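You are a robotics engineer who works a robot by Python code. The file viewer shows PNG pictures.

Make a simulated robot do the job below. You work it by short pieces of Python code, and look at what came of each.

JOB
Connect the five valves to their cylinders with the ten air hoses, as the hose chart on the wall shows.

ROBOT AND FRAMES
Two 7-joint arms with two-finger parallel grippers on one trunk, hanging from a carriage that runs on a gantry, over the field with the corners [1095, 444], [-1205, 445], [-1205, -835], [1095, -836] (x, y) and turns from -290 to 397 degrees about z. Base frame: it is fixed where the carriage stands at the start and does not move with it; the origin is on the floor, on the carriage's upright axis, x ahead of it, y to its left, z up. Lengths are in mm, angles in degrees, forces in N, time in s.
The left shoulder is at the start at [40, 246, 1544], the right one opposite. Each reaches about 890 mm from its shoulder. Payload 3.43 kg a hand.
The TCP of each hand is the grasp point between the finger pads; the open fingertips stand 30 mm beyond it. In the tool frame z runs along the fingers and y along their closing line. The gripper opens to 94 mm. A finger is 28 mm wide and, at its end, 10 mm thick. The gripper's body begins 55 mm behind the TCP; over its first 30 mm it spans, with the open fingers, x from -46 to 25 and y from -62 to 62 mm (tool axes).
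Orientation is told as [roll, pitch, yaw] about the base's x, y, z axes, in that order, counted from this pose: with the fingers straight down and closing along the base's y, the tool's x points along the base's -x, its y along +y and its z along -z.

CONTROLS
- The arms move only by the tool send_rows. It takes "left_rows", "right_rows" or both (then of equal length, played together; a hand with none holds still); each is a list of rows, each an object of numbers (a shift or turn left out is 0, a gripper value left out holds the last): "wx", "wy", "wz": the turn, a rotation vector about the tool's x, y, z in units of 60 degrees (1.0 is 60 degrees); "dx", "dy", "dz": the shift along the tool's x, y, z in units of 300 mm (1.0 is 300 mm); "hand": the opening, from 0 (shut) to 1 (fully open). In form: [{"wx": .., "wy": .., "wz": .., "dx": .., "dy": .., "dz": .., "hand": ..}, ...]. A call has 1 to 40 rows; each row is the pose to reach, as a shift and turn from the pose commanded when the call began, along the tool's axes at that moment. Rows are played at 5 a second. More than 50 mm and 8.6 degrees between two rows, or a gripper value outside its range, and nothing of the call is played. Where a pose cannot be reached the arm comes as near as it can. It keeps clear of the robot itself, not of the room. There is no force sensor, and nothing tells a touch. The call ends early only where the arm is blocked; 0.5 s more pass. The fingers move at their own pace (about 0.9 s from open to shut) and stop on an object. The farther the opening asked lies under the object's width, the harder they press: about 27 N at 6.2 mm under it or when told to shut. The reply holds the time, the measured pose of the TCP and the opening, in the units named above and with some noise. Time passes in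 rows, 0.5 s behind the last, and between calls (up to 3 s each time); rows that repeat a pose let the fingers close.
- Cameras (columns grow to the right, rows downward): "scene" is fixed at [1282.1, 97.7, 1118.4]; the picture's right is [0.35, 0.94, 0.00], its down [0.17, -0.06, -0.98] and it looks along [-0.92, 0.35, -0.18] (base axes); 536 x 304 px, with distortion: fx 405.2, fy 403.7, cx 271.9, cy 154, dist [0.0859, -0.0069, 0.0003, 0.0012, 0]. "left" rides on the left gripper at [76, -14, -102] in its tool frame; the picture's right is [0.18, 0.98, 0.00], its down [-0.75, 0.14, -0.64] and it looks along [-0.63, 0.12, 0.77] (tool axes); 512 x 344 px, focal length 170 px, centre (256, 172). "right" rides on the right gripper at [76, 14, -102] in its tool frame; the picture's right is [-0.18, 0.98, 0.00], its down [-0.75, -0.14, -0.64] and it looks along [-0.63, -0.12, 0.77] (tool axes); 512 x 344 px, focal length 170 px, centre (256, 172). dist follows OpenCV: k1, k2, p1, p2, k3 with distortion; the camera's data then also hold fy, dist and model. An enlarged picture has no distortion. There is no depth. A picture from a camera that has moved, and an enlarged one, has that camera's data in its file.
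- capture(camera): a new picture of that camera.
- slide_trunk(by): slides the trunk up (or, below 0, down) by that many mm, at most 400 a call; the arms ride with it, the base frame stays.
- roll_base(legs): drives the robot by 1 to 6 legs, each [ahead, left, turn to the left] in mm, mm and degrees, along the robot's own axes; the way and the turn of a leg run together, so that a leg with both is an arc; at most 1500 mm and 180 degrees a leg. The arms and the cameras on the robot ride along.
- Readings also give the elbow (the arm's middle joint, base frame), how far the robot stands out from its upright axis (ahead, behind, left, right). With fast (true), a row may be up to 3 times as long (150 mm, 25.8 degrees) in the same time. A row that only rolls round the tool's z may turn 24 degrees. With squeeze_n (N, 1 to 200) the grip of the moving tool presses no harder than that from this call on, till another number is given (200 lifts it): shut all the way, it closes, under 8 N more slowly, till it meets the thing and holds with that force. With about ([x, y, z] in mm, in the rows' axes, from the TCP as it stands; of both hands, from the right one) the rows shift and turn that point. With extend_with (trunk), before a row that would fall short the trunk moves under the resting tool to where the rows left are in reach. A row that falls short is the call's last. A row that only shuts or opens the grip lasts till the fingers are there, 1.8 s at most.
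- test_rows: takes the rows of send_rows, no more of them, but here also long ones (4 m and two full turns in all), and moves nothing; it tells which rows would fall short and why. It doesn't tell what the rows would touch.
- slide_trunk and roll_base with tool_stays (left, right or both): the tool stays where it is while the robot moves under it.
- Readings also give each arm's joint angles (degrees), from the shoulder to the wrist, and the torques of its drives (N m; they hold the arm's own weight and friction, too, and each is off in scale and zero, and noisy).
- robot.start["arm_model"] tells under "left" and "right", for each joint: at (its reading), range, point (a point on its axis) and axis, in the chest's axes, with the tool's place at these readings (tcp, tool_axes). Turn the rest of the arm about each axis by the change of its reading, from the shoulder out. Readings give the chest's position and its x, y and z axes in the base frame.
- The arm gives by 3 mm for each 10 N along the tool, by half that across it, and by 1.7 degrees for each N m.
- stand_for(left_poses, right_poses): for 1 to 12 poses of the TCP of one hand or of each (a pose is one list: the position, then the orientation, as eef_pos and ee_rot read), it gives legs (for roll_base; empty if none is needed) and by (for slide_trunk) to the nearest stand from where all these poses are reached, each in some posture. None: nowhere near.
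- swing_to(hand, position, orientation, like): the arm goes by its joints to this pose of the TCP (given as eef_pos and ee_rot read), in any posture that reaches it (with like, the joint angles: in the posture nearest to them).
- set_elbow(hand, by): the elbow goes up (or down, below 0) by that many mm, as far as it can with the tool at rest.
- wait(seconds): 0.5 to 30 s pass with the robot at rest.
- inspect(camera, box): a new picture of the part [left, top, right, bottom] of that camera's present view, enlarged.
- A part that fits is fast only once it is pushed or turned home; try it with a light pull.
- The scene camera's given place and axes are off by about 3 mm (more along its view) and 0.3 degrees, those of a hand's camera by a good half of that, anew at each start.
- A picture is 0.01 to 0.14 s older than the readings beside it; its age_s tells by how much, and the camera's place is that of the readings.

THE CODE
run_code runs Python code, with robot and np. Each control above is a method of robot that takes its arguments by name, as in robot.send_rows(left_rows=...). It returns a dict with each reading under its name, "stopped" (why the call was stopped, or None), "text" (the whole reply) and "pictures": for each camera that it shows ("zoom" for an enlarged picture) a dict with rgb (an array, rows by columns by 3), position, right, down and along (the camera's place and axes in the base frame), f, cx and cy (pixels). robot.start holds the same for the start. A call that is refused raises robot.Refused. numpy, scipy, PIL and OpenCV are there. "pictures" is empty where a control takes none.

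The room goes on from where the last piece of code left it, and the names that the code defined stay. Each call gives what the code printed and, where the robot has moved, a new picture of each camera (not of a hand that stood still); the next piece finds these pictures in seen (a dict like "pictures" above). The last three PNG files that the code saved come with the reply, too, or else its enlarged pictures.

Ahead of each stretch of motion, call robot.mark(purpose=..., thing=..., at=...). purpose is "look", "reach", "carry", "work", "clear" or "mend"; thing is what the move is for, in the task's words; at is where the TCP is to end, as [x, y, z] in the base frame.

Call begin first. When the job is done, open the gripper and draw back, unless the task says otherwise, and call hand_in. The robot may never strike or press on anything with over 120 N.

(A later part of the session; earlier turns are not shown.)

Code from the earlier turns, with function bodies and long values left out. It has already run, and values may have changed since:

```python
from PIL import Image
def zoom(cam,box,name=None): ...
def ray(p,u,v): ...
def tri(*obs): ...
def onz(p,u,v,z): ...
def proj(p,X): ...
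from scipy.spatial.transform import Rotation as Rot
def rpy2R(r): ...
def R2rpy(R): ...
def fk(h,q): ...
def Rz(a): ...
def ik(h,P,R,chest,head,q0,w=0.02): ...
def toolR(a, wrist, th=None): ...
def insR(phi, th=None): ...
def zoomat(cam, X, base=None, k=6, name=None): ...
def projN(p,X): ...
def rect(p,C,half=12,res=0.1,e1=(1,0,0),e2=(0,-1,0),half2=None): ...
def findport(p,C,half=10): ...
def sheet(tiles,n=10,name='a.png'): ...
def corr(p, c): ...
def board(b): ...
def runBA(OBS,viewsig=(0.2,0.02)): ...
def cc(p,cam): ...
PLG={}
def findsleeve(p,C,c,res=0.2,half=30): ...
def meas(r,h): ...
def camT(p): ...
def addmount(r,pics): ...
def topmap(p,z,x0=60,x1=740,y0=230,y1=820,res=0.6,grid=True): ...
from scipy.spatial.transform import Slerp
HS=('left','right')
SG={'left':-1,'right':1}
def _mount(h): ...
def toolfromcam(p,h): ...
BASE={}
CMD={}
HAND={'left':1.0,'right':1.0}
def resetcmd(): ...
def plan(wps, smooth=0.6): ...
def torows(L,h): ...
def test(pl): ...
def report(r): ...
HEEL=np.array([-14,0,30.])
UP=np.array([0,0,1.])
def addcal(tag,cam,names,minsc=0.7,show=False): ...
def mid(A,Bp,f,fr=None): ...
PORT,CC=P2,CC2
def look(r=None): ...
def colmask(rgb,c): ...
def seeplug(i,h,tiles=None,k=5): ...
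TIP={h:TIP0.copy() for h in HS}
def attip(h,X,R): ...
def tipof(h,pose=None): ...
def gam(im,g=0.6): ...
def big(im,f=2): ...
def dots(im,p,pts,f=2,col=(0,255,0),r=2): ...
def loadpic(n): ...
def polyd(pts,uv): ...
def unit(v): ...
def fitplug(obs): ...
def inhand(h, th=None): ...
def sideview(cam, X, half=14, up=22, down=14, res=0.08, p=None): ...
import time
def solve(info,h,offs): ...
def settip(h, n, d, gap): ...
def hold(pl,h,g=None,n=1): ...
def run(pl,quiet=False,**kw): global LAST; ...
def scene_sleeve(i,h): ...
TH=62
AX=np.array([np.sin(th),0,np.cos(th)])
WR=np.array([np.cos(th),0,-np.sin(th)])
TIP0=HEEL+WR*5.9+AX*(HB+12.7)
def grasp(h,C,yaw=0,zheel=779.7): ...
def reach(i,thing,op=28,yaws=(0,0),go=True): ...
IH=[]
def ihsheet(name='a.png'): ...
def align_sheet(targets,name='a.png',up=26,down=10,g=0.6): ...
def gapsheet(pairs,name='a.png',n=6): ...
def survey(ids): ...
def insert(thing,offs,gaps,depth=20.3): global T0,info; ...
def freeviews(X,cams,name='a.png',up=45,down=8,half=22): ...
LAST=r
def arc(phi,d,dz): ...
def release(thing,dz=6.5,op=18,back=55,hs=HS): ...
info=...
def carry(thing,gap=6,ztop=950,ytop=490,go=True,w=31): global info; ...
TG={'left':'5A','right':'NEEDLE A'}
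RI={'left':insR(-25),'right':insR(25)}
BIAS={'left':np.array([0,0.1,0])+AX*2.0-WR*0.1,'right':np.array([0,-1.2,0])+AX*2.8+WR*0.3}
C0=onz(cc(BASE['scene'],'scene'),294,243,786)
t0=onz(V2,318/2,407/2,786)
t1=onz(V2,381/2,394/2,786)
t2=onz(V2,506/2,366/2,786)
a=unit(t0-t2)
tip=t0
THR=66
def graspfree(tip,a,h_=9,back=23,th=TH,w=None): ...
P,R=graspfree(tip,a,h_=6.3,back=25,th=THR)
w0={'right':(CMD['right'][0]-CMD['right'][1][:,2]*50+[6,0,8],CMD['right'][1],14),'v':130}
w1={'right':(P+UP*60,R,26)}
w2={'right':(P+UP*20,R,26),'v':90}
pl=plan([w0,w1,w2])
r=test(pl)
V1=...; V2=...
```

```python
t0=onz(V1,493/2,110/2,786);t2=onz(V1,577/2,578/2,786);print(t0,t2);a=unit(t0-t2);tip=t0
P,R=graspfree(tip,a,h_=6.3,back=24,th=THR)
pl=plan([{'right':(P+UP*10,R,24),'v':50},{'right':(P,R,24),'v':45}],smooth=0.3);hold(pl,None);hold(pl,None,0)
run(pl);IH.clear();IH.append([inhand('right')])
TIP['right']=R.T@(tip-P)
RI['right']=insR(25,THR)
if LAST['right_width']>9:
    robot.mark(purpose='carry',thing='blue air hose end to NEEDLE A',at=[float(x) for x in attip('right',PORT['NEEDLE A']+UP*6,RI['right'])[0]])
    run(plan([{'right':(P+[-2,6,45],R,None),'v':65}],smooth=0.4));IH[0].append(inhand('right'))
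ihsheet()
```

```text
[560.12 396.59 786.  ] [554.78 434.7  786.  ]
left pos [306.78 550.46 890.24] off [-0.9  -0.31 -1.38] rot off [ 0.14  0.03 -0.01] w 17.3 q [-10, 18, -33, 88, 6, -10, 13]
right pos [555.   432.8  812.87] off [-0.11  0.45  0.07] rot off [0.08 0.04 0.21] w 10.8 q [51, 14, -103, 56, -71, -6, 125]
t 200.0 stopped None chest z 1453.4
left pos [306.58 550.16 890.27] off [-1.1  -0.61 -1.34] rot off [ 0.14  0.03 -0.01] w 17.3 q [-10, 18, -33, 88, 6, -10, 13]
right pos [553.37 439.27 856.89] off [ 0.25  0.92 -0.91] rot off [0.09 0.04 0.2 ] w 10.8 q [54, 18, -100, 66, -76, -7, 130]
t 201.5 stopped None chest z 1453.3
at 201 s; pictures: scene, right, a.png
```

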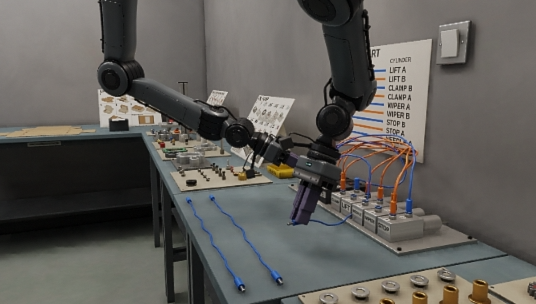

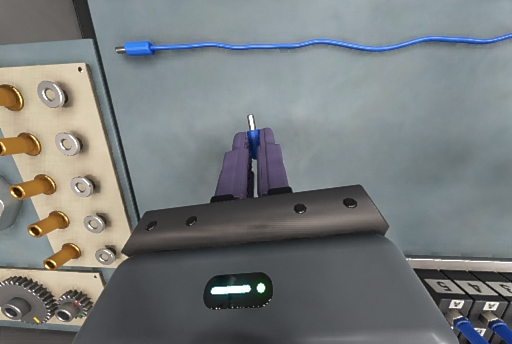

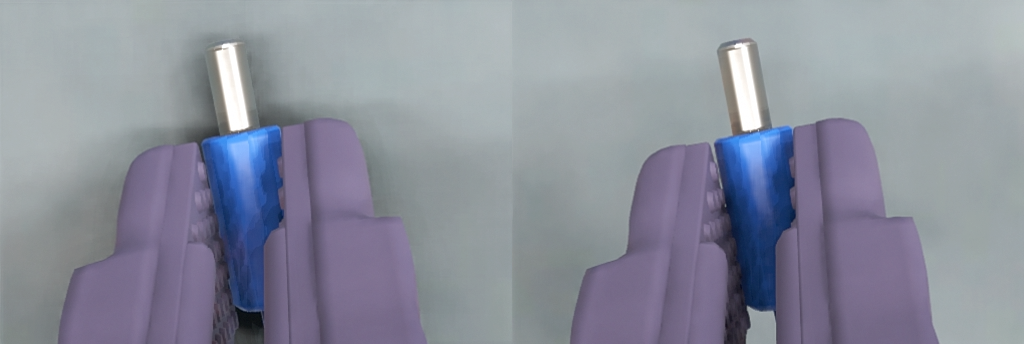

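```python
R_0=CMD['right'][1].copy();sl=Slerp([0,1],Rot.from_matrix([R_0,RI['right']]))
def wp(X,f,**k): return dict({'right':(*attip('right',X,sl(f).as_matrix()),None)},**k)
pl=plan([wp([548,440,930],0.17,v=110,w=25),wp([528,510,975],0.45,v=110,w=25)]);r=test(pl)
if 'every row' in r['text']:
    run(pl);IH[0].append(inhand('right'));ihsheet()
    Image.fromarray(big(gam(zoom('scene',[280,90,450,230])['rgb'],0.8))).save('c.png')
    Image.fromarray(big(gam(zoom('left',[0,70,256,242])['rgb'],0.7))[::-1,::-1]).save('b.png')
```

```text
test: 14 rows every row is in reach
left pos [306.68 550.36 890.28] off [-1.   -0.41 -1.34] rot off [ 0.14  0.03 -0.01] w 17.3 q [-10, 18, -33, 89, 6, -10, 13]
right pos [ 527.99  520.24 1018.45] off [ 0.11 -0.18 -0.29] rot off [-0.11 -0.05  0.15] w 10.7 q [71, 38, -101, 111, -60, -33, 139]
t 204.6 stopped None chest z 1453.1
at 205 s; pictures: scene, right, a.png, c.png, b.png
```

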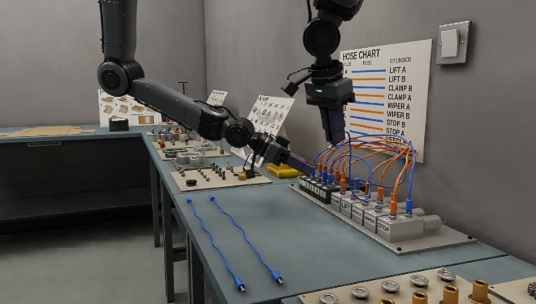

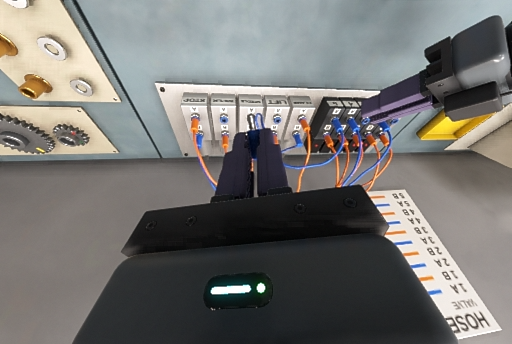

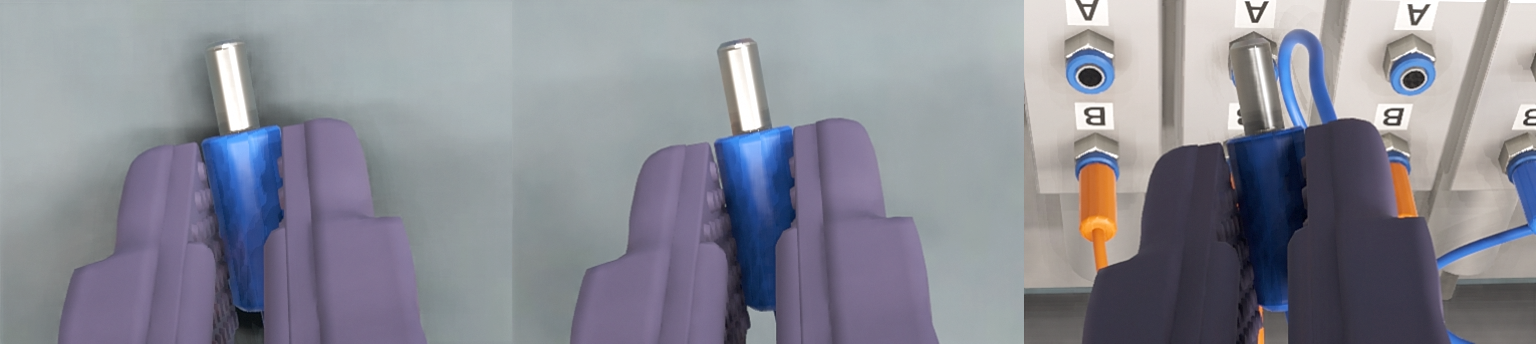

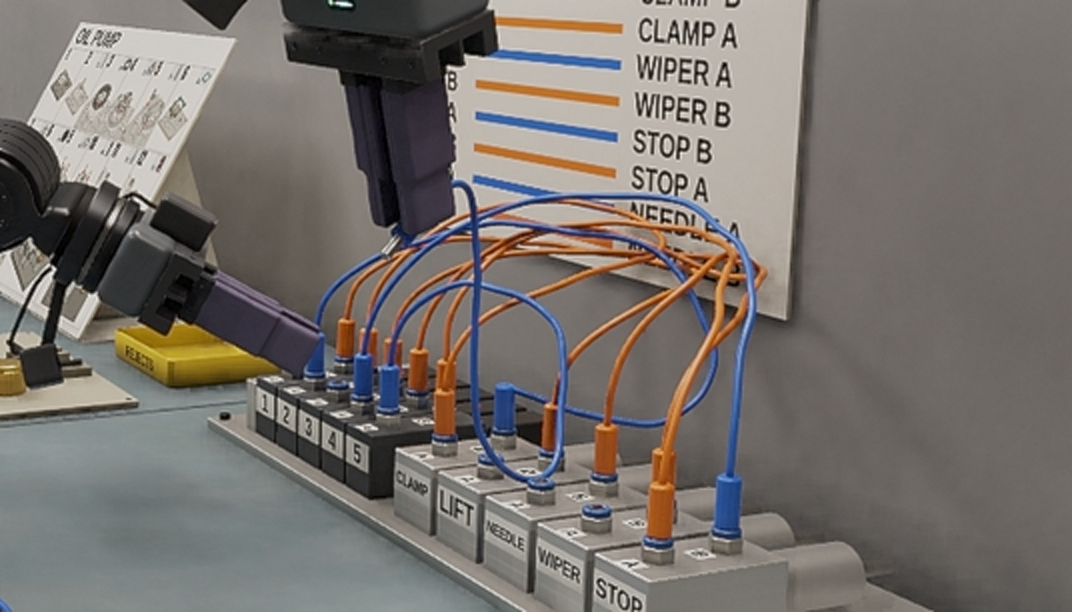

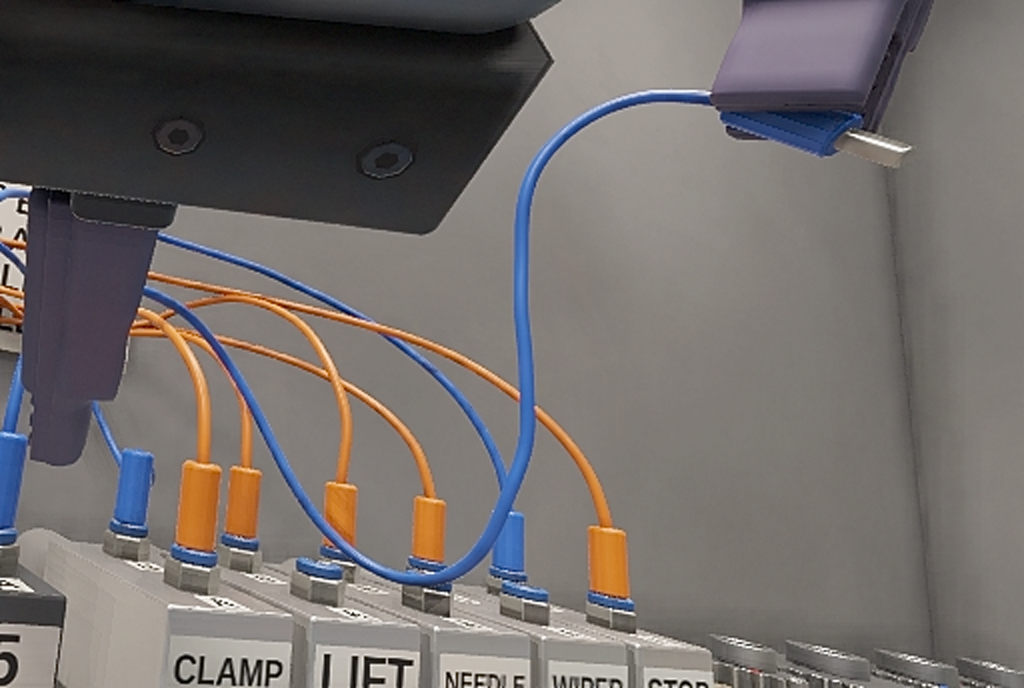

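```python
VS=cc(zoom('scene',[280,90,450,230]),'scene');VL=cc(zoom('left',[0,70,256,242]),'left')
hs=np.array([(453,183),(470,192),(477,230),(479,290),(476,360),(476,420),(490,455),(515,477),(540,480),(556,462),(563,410),(564,350),(555,322),(525,297),(480,284),(440,288),(410,305),(395,335),(390,365)])/2
hl=np.array([(712,98),(660,96),(600,112),(555,145),(528,190),(520,260),(525,340),(528,420),(515,485),(490,540),(455,572),(420,579),(380,570),(340,543),(300,492),(265,425),(232,365),(195,322),(148,290)],float)
hl=(np.array([1024,688])-hl)/2
PTS=[]
for i,uv in enumerate(hl):
    o,d=ray(VL,*uv);ts=np.arange(120,420,0.5);sub=hs[:9] if i<11 else hs[7:]
    e2=[polyd(sub,projN(VS,o+d*t)) for t in ts];j=np.argmin(e2);PTS.append(o+d*ts[j]);print(PTS[-1].round(0),round(e2[j],1))
PTS=np.array(PTS)
from scipy.optimize import minimize
def qmul(a,b):
    return np.concatenate([a[...,:1]*b[...,:1]-(a[...,1:]*b[...,1:]).sum(-1,keepdims=True),a[...,:1]*b[...,1:]+b[...,:1]*a[...,1:]+np.cross(a[...,1:],b[...,1:])],-1)
def qexp(v):
    n=np.linalg.norm(v,axis=-1,keepdims=True);return np.concatenate([np.cos(n/2),v*0.5*np.sinc(n/2/np.pi)],-1)
def qlog(q):
    q=q*np.where(q[...,:1]<0,-1,1);n=np.linalg.norm(q[...,1:],axis=-1,keepdims=True);return q[...,1:]*2*np.arctan2(n,q[...,:1])/np.maximum(n,1e-12)
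def qconj(q): return q*np.array([1,-1,-1,-1])
def qx(q):
    w,x,y,z=np.moveaxis(q,-1,0);return np.stack([1-2*(y*y+z*z),2*(x*y+w*z),2*(x*z-w*y)],-1)
def R2q(R): q=Rot.from_matrix(R).as_quat();return np.r_[q[3],q[:3]]
NL=10;LL=48.3
def endframe(h,a,w):  # x along the hose from left to right, z = wrist side
    x=-np.array(a,float) if h=='left' else np.array(a,float);return R2q(np.c_[x,np.cross(w,x),w])
def rod_step(Q,pL,qL,pR,qR,Lg=100,kt=1.0,damp=0.05,blocks=True):
    wl=LL**2/Lg**3   # weight of a link per unit joint stiffness
    def parts(V):
        q=qmul(Q[None],qexp(V.reshape(-1,NL,3)));n=len(q)
        al=np.concatenate([np.tile(qL,(n,1,1)),q,np.tile(qR,(n,1,1))],1);J=qlog(qmul(qconj(al[:,:-1]),al[:,1:]))
        X=pL+np.concatenate([np.zeros((n,1,3)),np.cumsum(LL*qx(q),1)],1);return q,J,X
    def E(V):
        q,J,X=parts(V);M=(X[:,1:]+X[:,:-1])/2
        e=0.5*(J**2*[kt,1,1]).sum((1,2))+wl*M[...,2].sum(1)+0.01*((X[:,-1]-pR)**2).sum(1)+0.5*damp*(V**2).sum(-1)
        e+=0.01*(np.maximum(782.5-X[...,2],0)**2).sum(1)+0.01*(np.maximum(X[...,1]-784,0)**2).sum(1)
        if blocks: e+=0.005*(np.maximum(np.minimum(np.minimum(X[...,1]-594,835-X[...,2]),np.minimum(X[...,0]-180,635-X[...,0])),0)**2).sum(1)
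        return e
    I=np.eye(3*NL)*1e-6
    def fg(v):
        e=E(np.vstack([v+I,v-I]));return e.mean(),(e[:3*NL]-e[3*NL:])/2e-6
    s=minimize(fg,np.zeros(3*NL),jac=True,method='BFGS',options=dict(gtol=2e-3,maxiter=150))
    q,J,X=parts(s.x[None]);return q[0],J[0],X[0]
def plugstate(h,P,R,tipt,th):
    t=np.radians(th);a=R@np.array([np.sin(t),0,np.cos(t)]);w=R@np.array([np.cos(t),0,-np.sin(t)])
    return P+R@tipt-a*38.7,endframe(h,a,w)
def fromcurve(C,qL):
    s=np.r_[0,np.cumsum(np.linalg.norm(np.diff(C,axis=0),axis=1))];print('len',s[-1]);u=np.linspace(0,s[-1],NL+1);X=np.c_[[np.interp(u,s,C[:,j]) for j in range(3)]].T
    Q=[];q=qL
    for d in np.diff(X,axis=0):
        d=unit(d);t=qx(q);c=np.cross(t,d);q=qmul(qexp(unit(c)*np.arctan2(np.linalg.norm(c),t@d)),q);Q.append(q)
    return np.array(Q),X
pL=PORT['5A']+UP*26;qL=endframe('left',[0,0,-1],unit([-0.42,-0.91,0]));pR,qR=plugstate('right',*CMD['right'],TIP['right'],THR)
C=np.vstack([pL,pL+[3,5,30],PTS[::-1],pR]);Q0,X0=fromcurve(C,qL);print(X0.round(0));print('end mismatch',np.degrees(qlog(qmul(qconj(Q0[-1]),qR))))
for Lg in (60,75,90,110):
    Q=Q0
    for _ in range(6): Q,J,X=rod_step(Q,pL,qL,pR,qR,Lg)
    print(Lg,'rms',np.sqrt(((X-X0)**2).sum(1).mean()).round(1),'zmin',X[:,2].min().round(0),np.degrees(np.linalg.norm(J[:,1:],axis=1)).round(0))
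```

```text
[ 530.  548. 1007.] 0.1
[ 517.  554. 1006.] 0.8
[ 507.  565. 1002.] 0.0
[502. 576. 992.] 0.1
[498. 582. 976.] 0.1
[497. 584. 952.] 0.1
[499. 583. 924.] 0.1
[500. 583. 898.] 0.1
[498. 585. 877.] 0.1
[498. 592. 859.] 0.1
[499. 604. 846.] 0.0
[502. 620. 840.] 0.0
[495. 630. 840.] 0.1
[488. 642. 846.] 0.2
[477. 652. 863.] 0.2
[464. 661. 886.] 0.2
[393. 593. 897.] 0.0
[386. 603. 909.] 0.1
[394. 646. 926.] 0.0
len 565.9665864252922
[[ 340.  620.  867.]
 [ 364.  634.  909.]
 [ 391.  629.  919.]
 [ 401.  601.  896.]
 [ 442.  640.  890.]
 [ 476.  653.  865.]
 [ 501.  616.  842.]
 [ 498.  584.  884.]
 [ 498.  583.  940.]
 [ 503.  573.  994.]
 [ 522.  539. 1000.]]
end mismatch [-35.17  42.94 -29.81]
60 rms 68.8 zmin 833.0 [88. 30. 26. 35. 32. 29. 36. 24.  5. 22. 89.]
75 rms 68.5 zmin 834.0 [73. 37. 25. 33. 32. 35. 30. 16.  4. 26. 74.]
90 rms 69.0 zmin 835.0 [67. 41. 26. 31. 36. 37. 27. 13.  8. 27. 64.]
110 rms 84.3 zmin 867.0 [51. 35. 25. 29. 35. 34. 26. 15. 11. 23. 45.]
at 205 s; pictures: 832_zoom.png, 833_zoom.png
```

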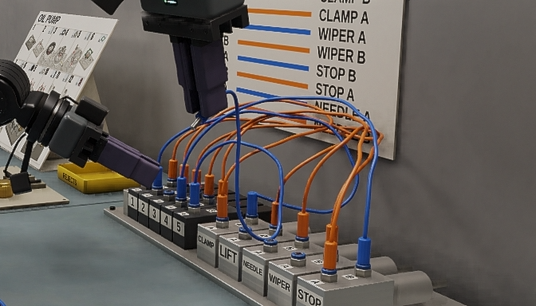

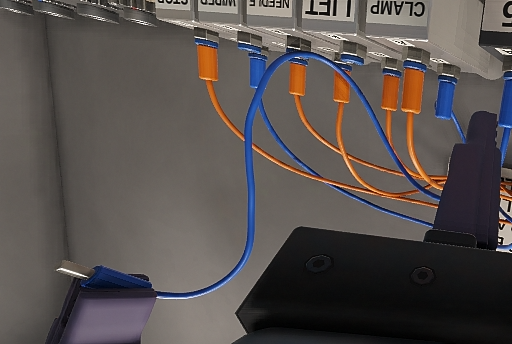

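```python
C=np.array([pL,pL+[3,3,22],[360,630,912],[394,646,926],[435,662,912],[464,661,886],[477,652,863],[492,625,841],[494,600,846],[498,585,877],[499,583,924],[498,582,976],[507,565,1002],[518,550,1007],pR])
Q0,X0=fromcurve(C,qL)
for Lg in (70,85,100,115):
    Q=Q0
    for _ in range(8): Q,J,X=rod_step(Q,pL,qL,pR,qR,Lg)
    print(Lg,'rms',np.sqrt(((X-X0)**2).sum(1).mean()).round(1),'low',X[np.argmin(X[:,2])].round(0),np.degrees(np.linalg.norm(J[:,1:],axis=1)).round(0))
# replay of the two-handed carry of hose 6 (apex seen at y 585, z 1110)
def simtwo(i,top,Lg,show=False,kt=1.0):
    sv=dict(CMD),dict(HAND),dict(TIP)
    for h in HS: CMD[h]=grasp(h,PLG[i,h]);HAND[h]=0.;TIP[h]=TIP0
    lift={h:(CMD[h][0]+np.array([-SG[h]*8,0,35]),CMD[h][1],None) for h in HS};lift['v']=80
    tp={h:(*attip(h,top[h][0],top[h][1]),None) for h in HS};tp['w']=31
    m={h:(*mid(lift[h],tp[h],0.5,0.55),None) for h in HS};m['w']=31
    for h in HS: m[h][0][1]-=15;m[h][0][2]+=10
    pl=plan([lift,m,tp]);CMD.update(sv[0]);HAND.update(sv[1]);TIP.update(sv[2])
    Q=np.tile([1.,0,0,0],(NL,1))
    for k in list(range(len(pl['left'])))+[-1]*3:
        a_,b_=[plugstate(h,*pl[h][k][:2],TIP0,TH) for h in HS]
        Q,J,X=rod_step(Q,*a_,*b_,Lg,kt)
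        if show and k%2==0: print(k,b_[0].round(0),'mid',X[5].round(0),np.degrees(J[-1]).round(0))
    return X,J
for Lg in (85,100,115,135):
    X,J=simtwo(6,{'left':([304,500,950],insR(-30)),'right':([622,500,950],insR(30))},Lg);print(Lg,X[5].round(0),np.degrees(J[-1]).round(0))
```

```text
len 467.35522522392347
70 rms 60.8 low [468. 722. 834.] [78. 35. 25. 34. 32. 33. 32. 18.  2. 24. 78.]
85 rms 59.7 low [464. 722. 834.] [68. 40. 26. 31. 34. 37. 28. 14.  7. 27. 68.]
100 rms 64.2 low [460. 729. 844.] [63. 41. 26. 30. 38. 36. 25. 13. 10. 27. 57.]
115 rms 87.8 low [340. 620. 867.] [45. 32. 24. 28. 34. 33. 26. 16. 11. 21. 39.]
85 [463. 594. 872.] [ -0.  88. -14.]
100 [463. 637. 947.] [-0. 63.  3.]
115 [ 463.  629. 1057.] [ 0. 36.  3.]
135 [ 463.  506. 1140.] [  0.   7. -10.]
at 205 s; pictures: none, as the robot has not moved
```

```python
OB=[]
def addob(pts,r0=6):
    pts=np.array(pts,float)
    for k in range(len(pts)-1): OB.append((pts[k],pts[k+1],r0 if k==0 else 2.3))
addob([[408,620,835],[408,620,863],[405,636,905],[396,680,932],[372,770,965]])
addob([[458,660,835],[458,660,863],[455,676,902],[442,725,932],[412,782,950]])
addob([[508,660,835],[508,660,863],[507,676,904],[498,725,940],[475,782,965]])
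addob([[558,660,835],[558,660,863],[553,676,902],[530,725,930],[490,782,948]])
addob([[608,620,835],[608,620,863],[600,634,905],[565,680,950],[480,750,985]])
addob([[340,660,835],[340,660,863],[342,676,904],[350,725,940],[375,782,965]])
OA=np.array([o[0] for o in OB]);OD=np.array([o[1]-o[0] for o in OB]);OR=np.array([o[2] for o in OB])+2.3
def rod_step(Q,pL,qL,pR,qR,Lg=118,kt=1.0,damp=0.3,obst=True):
    wl=LL**2/Lg**3
    def parts(V):
        q=qmul(Q[None],qexp(V.reshape(-1,NL,3)));n=len(q)
        al=np.concatenate([np.tile(qL,(n,1,1)),q,np.tile(qR,(n,1,1))],1);J=qlog(qmul(qconj(al[:,:-1]),al[:,1:]))
        X=pL+np.concatenate([np.zeros((n,1,3)),np.cumsum(LL*qx(q),1)],1);return q,J,X
    X0=parts(np.zeros((1,3*NL)))[2][0]
    def segd(A,D,Bq,E):
        r=A-Bq;a=(D*D).sum(-1);e=(E*E).sum(-1);b=(D*E).sum(-1);c=(D*r).sum(-1);f=(E*r).sum(-1)
        s=np.clip((b*f-c*e)/np.maximum(a*e-b*b,1e-6),0,1);t=np.clip((b*s+f)/e,0,1);s=np.clip((b*t-c)/a,0,1)
        return r+s[...,None]*D-t[...,None]*E
    d0=segd(X0[:-1,None],np.diff(X0,axis=0)[:,None],OA[None],OD[None]);n0=np.linalg.norm(d0,axis=-1);ii,jj=np.nonzero(n0<35);N0=d0[ii,jj]/n0[ii,jj][:,None]
    def E(V):
        q,J,X=parts(V);M=(X[:,1:]+X[:,:-1])/2
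        e=0.5*(J**2*[kt,1,1]).sum((1,2))+wl*M[...,2].sum(1)+0.01*((X[:,-1]-pR)**2).sum(1)+0.5*damp*(V**2).sum(-1)+2e-4*((X-X0)**2).sum((1,2))
        e+=0.01*(np.maximum(782.5-X[...,2],0)**2).sum(1)+0.01*(np.maximum(X[...,1]-784,0)**2).sum(1)
        e+=0.005*(np.maximum(np.minimum(np.minimum(X[...,1]-594,835-X[...,2]),np.minimum(X[...,0]-180,635-X[...,0])),0)**2).sum(1)
        if obst and len(ii):
            d=segd(X[:,ii],X[:,ii+1]-X[:,ii],OA[jj][None],OD[jj][None]);dist=np.linalg.norm(d,axis=-1)*np.where((d*N0).sum(-1)<0,-1,1)
            e+=0.02*(np.maximum(OR[jj]-dist,0)**2).sum(1)
        return e
    I=np.eye(3*NL)*1e-6
    def fg(v):
        e=E(np.vstack([v+I,v-I]));return e.mean(),(e[:3*NL]-e[3*NL:])/2e-6
    s=minimize(fg,np.zeros(3*NL),jac=True,method='BFGS',options=dict(gtol=3e-3,maxiter=100))
    q,J,X=parts(s.x[None]);return q[0],J[0],X[0]
C=np.array([pL,pL+[3,3,22],[360,628,914],[394,642,930],[435,655,915],[464,652,886],[477,648,860],[490,625,838],[494,598,840],[498,583,877],[499,583,924],[498,582,976],[507,565,1002],[518,550,1007],pR])
Q0,X0=fromcurve(C,qL);t=time.time()
Q=Q0
for k in range(40):
    Q,J,X=rod_step(Q,pL,qL,pR,qR)
    if k%8==0 or k==39: print(k,'rms',np.sqrt(((X-X0)**2).sum(1).mean()).round(1),X[4:8].round(0).tolist(),np.degrees(np.linalg.norm(J[:,1:],axis=1)).round(0))
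print(time.time()-t)
```

```text
len 475.1437450822132
0 rms 9.6 [[471.0, 662.0, 871.0], [494.0, 635.0, 837.0], [508.0, 590.0, 848.0], [509.0, 577.0, 894.0]] [27. 43. 45. 33. 32. 59. 63. 27. 18. 70. 54.]
8 rms 31.4 [[478.0, 668.0, 866.0], [510.0, 649.0, 835.0], [543.0, 615.0, 842.0], [551.0, 596.0, 886.0]] [32. 42. 40. 28. 25. 51. 59. 28. 13. 47. 70.]
16 rms 40.8 [[479.0, 662.0, 859.0], [519.0, 647.0, 837.0], [558.0, 625.0, 854.0], [569.0, 610.0, 899.0]] [32. 46. 43. 21. 24. 48. 50. 28. 18. 41. 67.]
24 rms 44.0 [[479.0, 661.0, 860.0], [521.0, 647.0, 843.0], [562.0, 630.0, 863.0], [574.0, 617.0, 908.0]] [31. 47. 45. 20. 26. 46. 47. 29. 21. 40. 62.]
32 rms 45.3 [[479.0, 661.0, 861.0], [522.0, 647.0, 846.0], [563.0, 632.0, 867.0], [575.0, 620.0, 912.0]] [30. 47. 45. 20. 26. 45. 46. 30. 23. 39. 60.]
39 rms 45.9 [[478.0, 661.0, 862.0], [522.0, 647.0, 847.0], [563.0, 633.0, 869.0], [576.0, 621.0, 914.0]] [30. 48. 45. 20. 26. 45. 45. 30. 24. 39. 59.]
1.198317289352417
at 205 s; pictures: none, as the robot has not moved
```

```python
Qs=Q0
for _ in range(4): Qs,J,X=rod_step(Qs,pL,qL,pR,qR)
def simpath(wps,Lg=118,show=True):
    pl=plan(wps);Q=Qs;mx=0
    for k in list(range(len(pl['right'])))+[-1]*8:
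        b_=plugstate('right',*pl['right'][k][:2],TIP['right'],THR)
        for _ in range(2): Q,J,X=rod_step(Q,pL,qL,*b_,Lg)
        mx=max(mx,np.degrees(np.linalg.norm(J[-1,1:])))
        if show and k%3==0: print('  ',k,b_[0].round(0),'n5',X[5].round(0),'n7',X[7].round(0),np.degrees(J[-1]).round(0))
    print('Lg',Lg,'rows',len(pl['right']),'final n4..8',X[4:9].round(0).tolist(),'max bend',round(mx));return pl
def ap(X,a,phi_w=None,**k):
    a=unit(a);w=unit(UP-a*a[2]) if phi_w is None else unit(np.array(phi_w)-a*(a@np.array(phi_w)))
    return dict({'right':(*attip('right',X,toolR(a,w,THR)),None)},**k)
fin=[{'right':(*attip('right',PORT['NEEDLE A']+UP*30+[4,-10,0],RI['right']),None),'v':110,'w':28},{'right':(*attip('right',PORT['NEEDLE A']+UP*6,RI['right']),None),'v':55}]
print('A');A=[wp([515,560,1085],0.45,v=110),wp([510,620,1060],0.6,v=100,w=25),wp([510,590,950],0.8,v=100,w=25)]+fin
for Lg in (100,118): simpath(A,Lg,Lg==118)
print('A2');A2=[wp([515,570,1110],0.35,v=110),wp([510,560,1030],0.65,v=100,w=25),wp([510,570,940],0.9,v=100,w=25)]+fin
for Lg in (100,118): simpath(A2,Lg,Lg==118)
print('B');Bp=[ap([740,470,930],[0.75,-0.6,-0.25],v=130,w=28),ap([640,500,940],[0.3,-0.55,-0.78],v=110,w=28),{'right':(*attip('right',[540,550,930],RI['right']),None),'v':110,'w':28}]+fin
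for Lg in (100,118): simpath(Bp,Lg,Lg==118)
```

```text
A
Lg 100 rows 24 final n4..8 [[483.0, 700.0, 926.0], [531.0, 693.0, 925.0], [570.0, 667.0, 934.0], [594.0, 626.0, 945.0], [572.0, 584.0, 940.0]] max bend 92
   0 [ 521.  539. 1001.] n5 [507. 650. 835.] n7 [536. 591. 885.] [-4. 68. 14.]
   3 [ 516.  561. 1049.] n5 [521. 643. 850.] n7 [549. 601. 922.] [-7. 82. 27.]
   6 [ 509.  589. 1103.] n5 [531. 648. 889.] n7 [547. 624. 977.] [-9. 84. 27.]
   9 [ 505.  636. 1088.] n5 [537. 662. 898.] n7 [561. 673. 985.] [-18.  71.  37.]
   12 [ 506.  622. 1039.] n5 [537. 666. 902.] n7 [565. 689. 987.] [-22.  35.  30.]
   15 [507. 604. 988.] n5 [536. 667. 902.] n7 [567. 683. 989.] [-21.  12.  22.]
   18 [510. 608. 931.] n5 [532. 672. 909.] n7 [571. 668. 993.] [-20.  -7.  13.]
   21 [509. 618. 892.] n5 [520. 709. 958.] n7 [573. 646. 995.] [-11. -23.  15.]
Lg 118 rows 24 final n4..8 [[427.0, 736.0, 982.0], [471.0, 747.0, 996.0], [518.0, 734.0, 1001.0], [548.0, 698.0, 989.0], [549.0, 658.0, 963.0]] max bend 89
A2
Lg 100 rows 27 final n4..8 [[464.0, 718.0, 965.0], [510.0, 726.0, 979.0], [556.0, 713.0, 985.0], [585.0, 676.0, 975.0], [574.0, 635.0, 951.0]] max bend 88
   0 [ 521.  539. 1001.] n5 [507. 650. 835.] n7 [536. 591. 884.] [-4. 68. 14.]
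   3 [ 517.  561. 1046.] n5 [521. 644. 848.] n7 [550. 601. 919.] [-7. 80. 26.]
   6 [ 511.  588. 1101.] n5 [531. 647. 886.] n7 [548. 622. 973.] [-8. 81. 24.]
   9 [ 507.  597. 1113.] n5 [536. 663. 912.] n7 [ 551.  651. 1002.] [-13.  66.  24.]
   12 [ 506.  585. 1078.] n5 [539. 681. 922.] n7 [ 563.  675. 1011.] [-18.  45.  30.]
   15 [ 506.  579. 1033.] n5 [530. 692. 932.] n7 [ 563.  679. 1019.] [-19.  22.  28.]
   18 [508. 578. 982.] n5 [517. 707. 951.] n7 [ 562.  673. 1025.] [-16.   6.  24.]
   21 [511. 601. 928.] n5 [498. 733. 981.] n7 [ 558.  676. 1019.] [-9. -5. 22.]
   24 [509. 618. 892.] n5 [481. 744. 992.] n7 [ 549.  685. 1000.] [-5. -3. 23.]
Lg 118 rows 27 final n4..8 [[403.0, 746.0, 983.0], [448.0, 759.0, 996.0], [494.0, 746.0, 998.0], [526.0, 712.0, 986.0], [533.0, 670.0, 962.0]] max bend 85
B
Lg 100 rows 33 final n4..8 [[492.0, 652.0, 856.0], [535.0, 652.0, 834.0], [583.0, 652.0, 835.0], [612.0, 644.0, 873.0], [590.0, 631.0, 914.0]] max bend 81
   0 [ 523.  538. 1000.] n5 [507. 651. 835.] n7 [536. 591. 884.] [-4. 66. 13.]
   3 [578. 525. 981.] n5 [508. 651. 835.] n7 [564. 602. 876.] [-2. 52.  8.]
   6 [646. 509. 959.] n5 [515. 648. 840.] n7 [584. 597. 872.] [-0. 41.  3.]
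   9 [703. 496. 942.] n5 [533. 642. 864.] n7 [607. 583. 881.] [-0. 31.  0.]
   12 [676. 505. 951.] n5 [530. 653. 862.] n7 [606. 600. 873.] [-3. 47.  4.]
   15 [645. 516. 963.] n5 [526. 655. 861.] n7 [607. 615. 876.] [-7. 58. 13.]
   18 [612. 527. 970.] n5 [524. 655. 863.] n7 [603. 623. 888.] [-11.  57.  26.]
   21 [575. 540. 969.] n5 [522. 655. 865.] n7 [598. 630. 906.] [-16.  47.  41.]
   24 [540. 554. 964.] n5 [528. 658. 874.] n7 [598. 636. 928.] [-21.  28.  49.]
   27 [519. 595. 925.] n5 [532. 663. 890.] n7 [602. 635. 942.] [-24. -14.  29.]
   30 [509. 618. 892.] n5 [531. 686. 919.] n7 [595. 627. 952.] [-16. -36.  15.]
Lg 118 rows 33 final n4..8 [[445.0, 730.0, 974.0], [490.0, 740.0, 989.0], [535.0, 726.0, 995.0], [564.0, 689.0, 986.0], [560.0, 648.0, 960.0]] max bend 68
at 205 s; pictures: none, as the robot has not moved
```

```python
for name,Pth in {'A3':[wp([515,545,1140],0.15,v=110,w=25),wp([512,555,1070],0.45,v=100,w=25),wp([510,560,950],0.85,v=100,w=25)],
                 'A4':[wp([512,520,1120],0.25,v=110,w=25),wp([510,520,1040],0.55,v=100,w=25),wp([510,550,940],0.9,v=100,w=25)],
                 'A5':[wp([500,530,1140],0.25,v=110,w=25),wp([500,540,1050],0.55,v=100,w=25),wp([505,560,940],0.9,v=100,w=25)]}.items():
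    print(name)
    for Lg in (90,100,118): pl=simpath(Pth+fin,Lg,False)
    test(pl)
```

```text
A3
Lg 90 rows 30 final n4..8 [[503.0, 665.0, 890.0], [549.0, 662.0, 873.0], [592.0, 643.0, 863.0], [612.0, 601.0, 875.0], [582.0, 574.0, 902.0]] max bend 85
Lg 100 rows 30 final n4..8 [[464.0, 719.0, 965.0], [509.0, 726.0, 979.0], [556.0, 714.0, 985.0], [584.0, 676.0, 975.0], [574.0, 636.0, 951.0]] max bend 82
Lg 118 rows 30 final n4..8 [[399.0, 748.0, 983.0], [443.0, 761.0, 995.0], [490.0, 748.0, 997.0], [522.0, 713.0, 985.0], [530.0, 672.0, 962.0]] max bend 79
test: 30 rows every row is in reach
A4
Lg 90 rows 28 final n4..8 [[501.0, 659.0, 875.0], [544.0, 656.0, 855.0], [590.0, 640.0, 854.0], [612.0, 606.0, 880.0], [584.0, 585.0, 914.0]] max bend 85
Lg 100 rows 28 final n4..8 [[443.0, 733.0, 973.0], [488.0, 743.0, 987.0], [535.0, 732.0, 990.0], [566.0, 697.0, 978.0], [563.0, 655.0, 954.0]] max bend 82
Lg 118 rows 28 final n4..8 [[401.0, 747.0, 983.0], [446.0, 760.0, 995.0], [493.0, 747.0, 997.0], [524.0, 712.0, 986.0], [532.0, 671.0, 962.0]] max bend 79
test: 28 rows every row is in reach
A5
Lg 90 rows 29 final n4..8 [[503.0, 665.0, 890.0], [549.0, 662.0, 873.0], [592.0, 643.0, 863.0], [612.0, 601.0, 875.0], [582.0, 574.0, 902.0]] max bend 86
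Lg 100 rows 29 final n4..8 [[418.0, 753.0, 965.0], [463.0, 766.0, 975.0], [510.0, 754.0, 979.0], [541.0, 717.0, 973.0], [544.0, 673.0, 955.0]] max bend 84
Lg 118 rows 29 final n4..8 [[399.0, 748.0, 983.0], [444.0, 760.0, 996.0], [490.0, 747.0, 998.0], [522.0, 713.0, 986.0], [530.0, 672.0, 962.0]] max bend 80
test: 29 rows every row is in reach
at 205 s; pictures: scene
```

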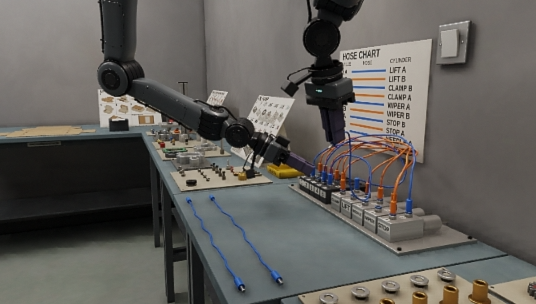

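```python
pl=plan([wp([503,525,1135],0.25,v=100,w=22),wp([502,535,1040],0.58,v=90,w=22)]);r=test(pl)
if 'every row' in r['text']:
    run(pl);IH[0]=IH[0][-2:]+[inhand('right')];ihsheet()
    Image.fromarray(big(gam(zoom('scene',[280,70,450,230])['rgb'],0.8))).save('c.png')
    Image.fromarray(big(gam(zoom('left',[0,70,300,272])['rgb'],0.7))[::-1,::-1]).save('b.png')
```

```text
test: 18 rows every row is in reach
left pos [306.68 550.22 890.26] off [-1.   -0.55 -1.35] rot off [ 0.13  0.03 -0.01] w 17.3 q [-9, 18, -33, 88, 6, -9, 13]
right pos [ 505.36  537.04 1084.16] off [ 1.08  0.32 -0.72] rot off [-0.11  0.05 -0.19] w 10.7 q [84, 38, -110, 120, -52, -38, 144]
t 208.7 stopped None chest z 1455.8
at 209 s; pictures: scene, right, a.png, c.png, b.png
```

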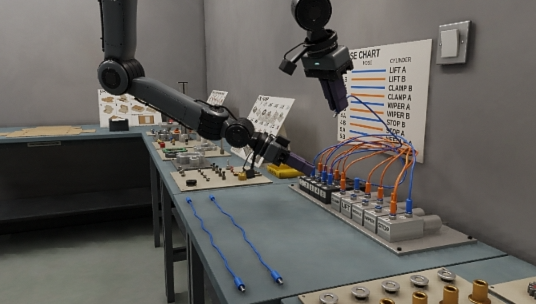

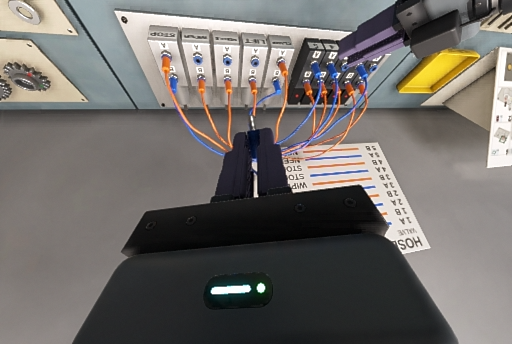

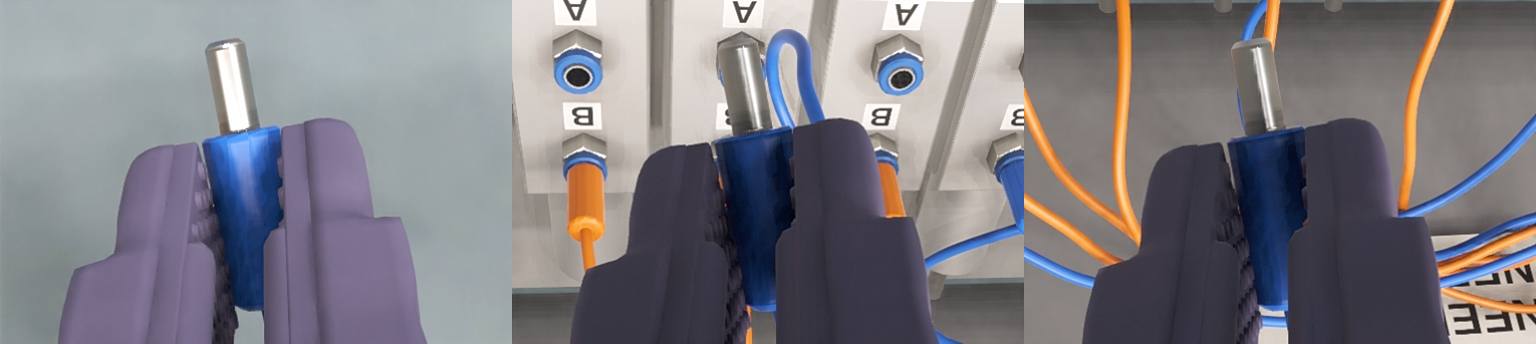

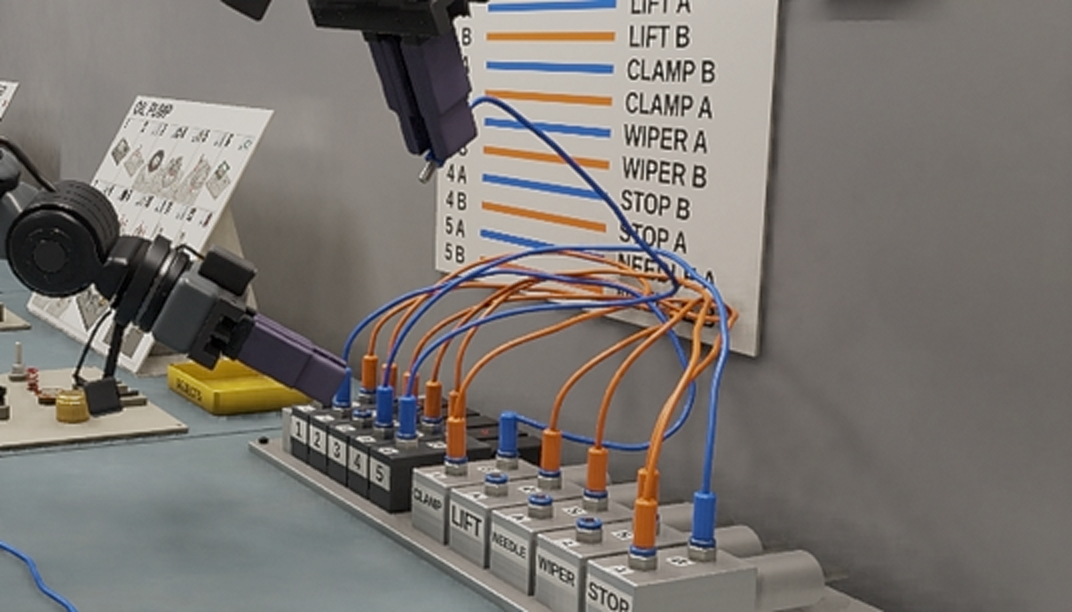

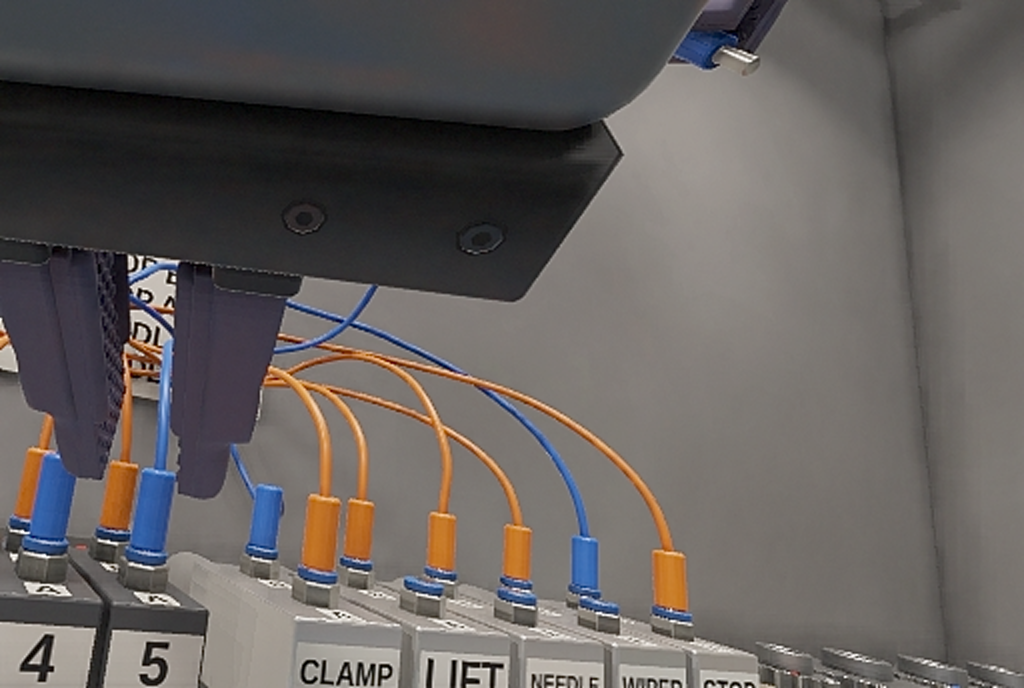

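```python
TIP['right']=TIP['right']+np.array([0,-1.0,0])+np.array([np.sin(np.radians(THR)),0,np.cos(np.radians(THR))])*1.5
fin=[{'right':(*attip('right',PORT['NEEDLE A']+UP*30+[4,-10,0],RI['right']),None),'v':100,'w':25},{'right':(*attip('right',PORT['NEEDLE A']+UP*6,RI['right']),None),'v':55}]
pl=plan([wp([507,555,940],0.9,v=100,w=24)]+fin);r=test(pl)
if 'every row' in r['text']:
    run(pl);IH[0]=IH[0][-2:]+[inhand('right')];ihsheet('b.png');info=align_sheet({'right':'NEEDLE A'},up=36)
```

```text
test: 16 rows every row is in reach
left pos [306.77 550.42 890.38] off [-0.91 -0.35 -1.23] rot off [ 0.14  0.03 -0.  ] w 17.3 q [-10, 18, -33, 89, 6, -10, 13]
right pos [519.32 594.77 883.94] off [ 1.23 -0.41 -1.21] rot off [-0.03  0.01  0.  ] w 10.7 q [44, 30, -120, 74, 46, -24, 72]
t 212.1 stopped None chest z 1453.2
at 212 s; pictures: scene, right, b.png, a.png
```

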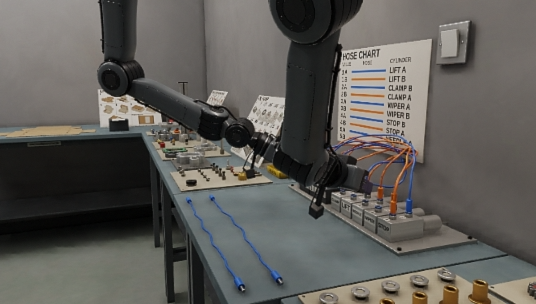

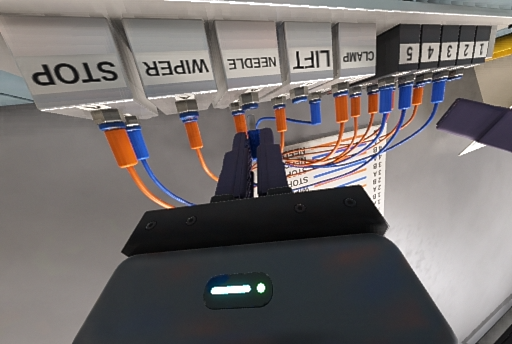

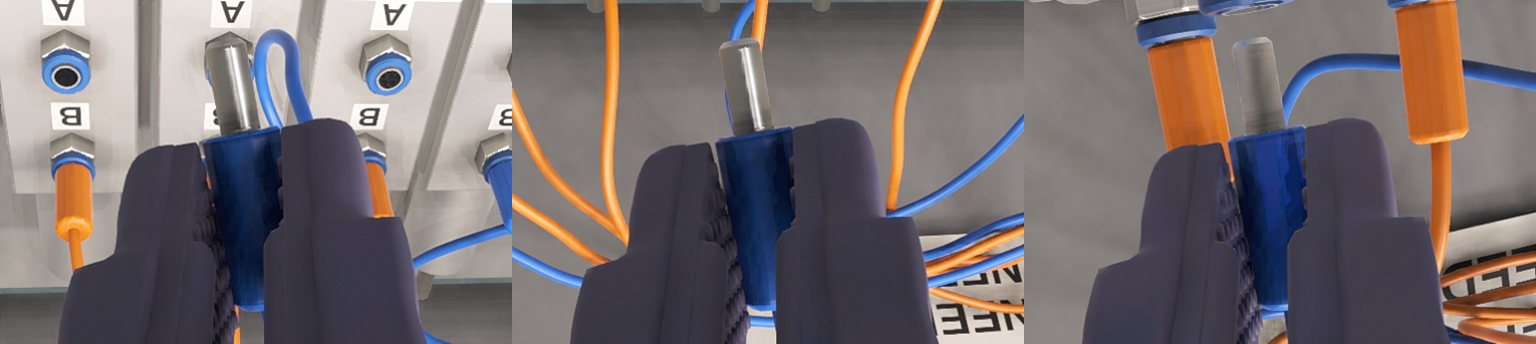

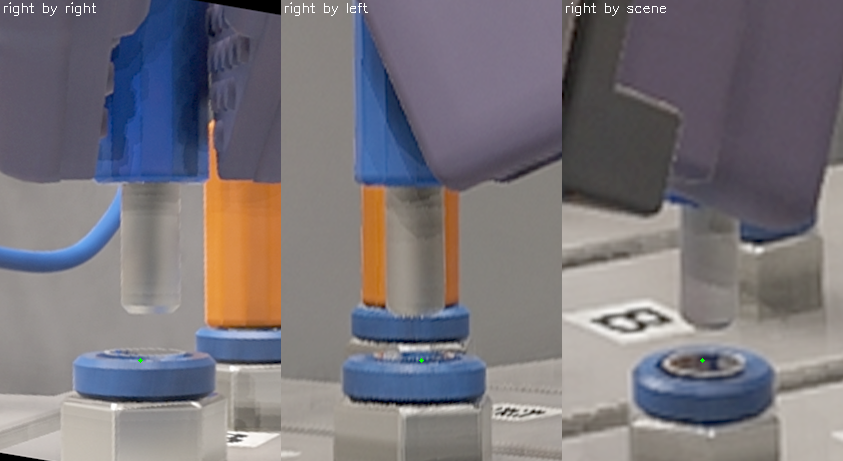

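```python
insert('push the blue hose end into NEEDLE A',{'right':{'right':0.6,'left':0.1,'scene':0.55}},{'right':4.1},depth=20.8)
```

```text
right offset [0.54 0.3 ] res [ 0. -0. -0.]
right TIP-TIP0 [ 5.51 -1.61 -0.63] a 4.565828430527377 w 3.139332195472977
left pos [307.84 550.44 889.6 ] off [ 0.16 -0.32 -2.01] rot off [ 0.09 -0.01  0.01] w 17.3 q [-10, 18, -33, 88, 6, -10, 13]
right pos [518.61 594.42 865.67] off [ 1.05 -0.46  5.41] rot off [0.87 0.61 0.04] w 10.7 q [41, 27, -119, 68, 47, -21, 73]
t 214.3 stopped None chest z 1453.5
right dtorque [-5.9  -0.28 -3.43 -3.46 -3.7  -1.07  0.01]
at 214 s; pictures: scene, right, a.png
```

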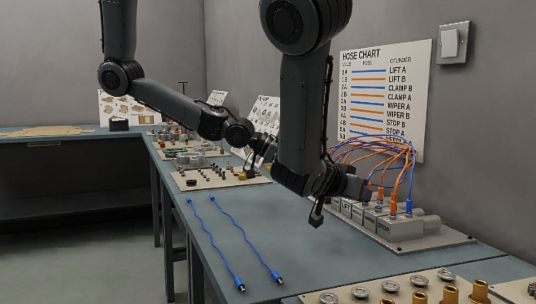

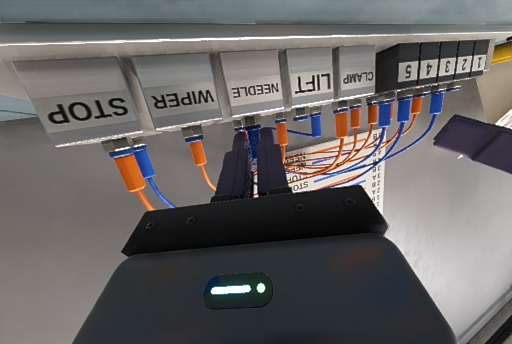

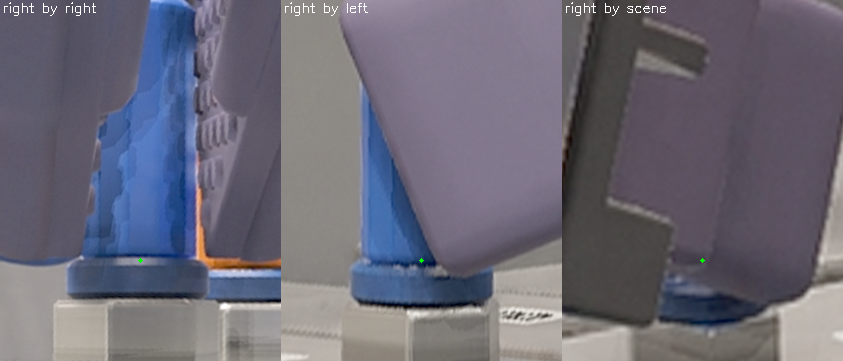

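```python
release('blue air hose on NEEDLE A',dz=7,op=18,back=55,hs=('right',))
gapsheet([('5A','left'),('4A','left'),('NEEDLE A','left'),('NEEDLE A','right'),('STOP A','right'),('CLAMP A','right')],'b.png',n=3)
def twoplan(i,tops,w=36,inw=7,fr=(0.5,0.55),dm=(-15,10)):
    sv=dict(CMD),dict(HAND),dict(TIP)
    for h in HS: CMD[h]=grasp(h,PLG[i,h]);HAND[h]=0.;TIP[h]=TIP0
    lift={h:(CMD[h][0]+np.array([-SG[h]*inw,0,35]),CMD[h][1],None) for h in HS};lift['v']=80
    tp={h:(*attip(h,t[0],insR(t[1])),None) for h,t in zip(HS,tops)};tp['w']=w
    m={h:(*mid(lift[h],tp[h],*fr),None) for h in HS};m['w']=w
    for h in HS: m[h][0][1]+=dm[0];m[h][0][2]+=dm[1]
    pl=plan([lift,m,tp]);CMD.update(sv[0]);HAND.update(sv[1]);TIP.update(sv[2]);return pl
def simpl(pl,Lg=118,show=False):
    Q=np.tile([1.,0,0,0],(NL,1));Js=[];Xs=[]
    for k in list(range(len(pl['left'])))+[-1]*3:
        a_,b_=[plugstate(h,*pl[h][k][:2],TIP0,TH) for h in HS]
        for _ in range(2): Q,J,X=rod_step(Q,*a_,*b_,Lg,obst=False)
        Js.append(np.degrees(J[-1]));Xs.append(X)
        if show and k%2==0: print(k,b_[0].round(0),'mid',X[5].round(0),Js[-1].round(0))
    Js=np.array(Js);k=np.argmax(np.linalg.norm(Js[:,1:],axis=1));return 'peak',k,Js[k].round(0),'side max',np.abs(Js[:,2]).max().round(0),'mid end',Xs[-1][5].round(0)
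cases={'F9':(9,[([250,590,960],-25),([510,590,960],25)],39,4,(0.42,0.55),(0,0)),'S7':(7,[([272,600,990],-25),([558,600,990],25)],34,7,(0.5,0.55),(-20,0)),
'S5':(5,[([340,570,960],-25),([508,570,960],25)]),'S3':(3,[([238,545,960],-25),([408,545,960],25)]),'S1':(1,[([306,540,960],-25),([608,540,960],25)]),
'F8':(8,[([238,530,965],-25),([440,530,965],50.5)]),'S6':(6,[([304,500,950],-30),([622,500,950],30)],30,8),'F4':(4,[([340,490,950],-25),([508,490,950],25)],31,8)}
for k,c in cases.items(): print(k,*simpl(twoplan(*c)))
simpl(twoplan(*cases['F4']),show=True)
```

```text
left pos [307.09 551.66 891.34] off [-0.59  0.89 -0.27] rot off [ 0.06  0.03 -0.02] w 17.3 q [-10, 18, -33, 89, 6, -10, 13]
right pos [539.35 550.32 888.29] off [ 0.55  0.98 -1.34] rot off [ 0.06  0.19 -0.09] w 17.5 q [42, 34, -123, 82, 52, -24, 66]
t 216.2 stopped None chest z 1453.4
F9 peak 16 [ 18.   8. -76.] side max 76.0 mid end [393. 554. 867.]
S7 peak 18 [ -6.  70. -43.] side max 43.0 mid end [424. 655. 899.]
S5 peak 17 [-23.  73.  33.] side max 51.0 mid end [482. 689. 898.]
S3 peak 18 [ 19.  40. -85.] side max 86.0 mid end [328. 584. 852.]
S1 peak 18 [ -4.  72. -27.] side max 31.0 mid end [461. 643. 901.]
F8 peak 18 [  4.  86. -27.] side max 35.0 mid end [325. 627. 867.]
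S6 peak 20 [ -3.  71. -21.] side max 27.0 mid end [466. 603. 900.]
F4 peak 19 [-24.  88.  -1.] side max 34.0 mid end [482. 575. 858.]
0 [661. 401. 787.] mid [423. 391. 782.] [-0.  4.  6.]
2 [656. 401. 808.] mid [424. 379. 785.] [-0. 10. 12.]
4 [642. 405. 831.] mid [430. 368. 782.] [-2. 20. 18.]
6 [625. 412. 848.] mid [439. 364. 782.] [-4. 29. 20.]
8 [607. 418. 867.] mid [446. 369. 782.] [-6. 37. 17.]
10 [591. 425. 886.] mid [450. 380. 782.] [-9. 46.  8.]
12 [576. 433. 906.] mid [452. 396. 782.] [-11.  58.  -2.]
14 [559. 445. 926.] mid [456. 420. 786.] [-13.  69. -10.]
16 [542. 459. 945.] mid [463. 448. 797.] [-17.  79. -13.]
18 [526. 473. 965.] mid [471. 479. 814.] [-21.  86.  -7.]
20 [512. 486. 983.] mid [482. 513. 835.] [-26.  87.   7.]
22 [508. 490. 989.] mid [484. 540. 845.] [-25.  79.  19.]
at 216 s; pictures: scene, right, b.png
```

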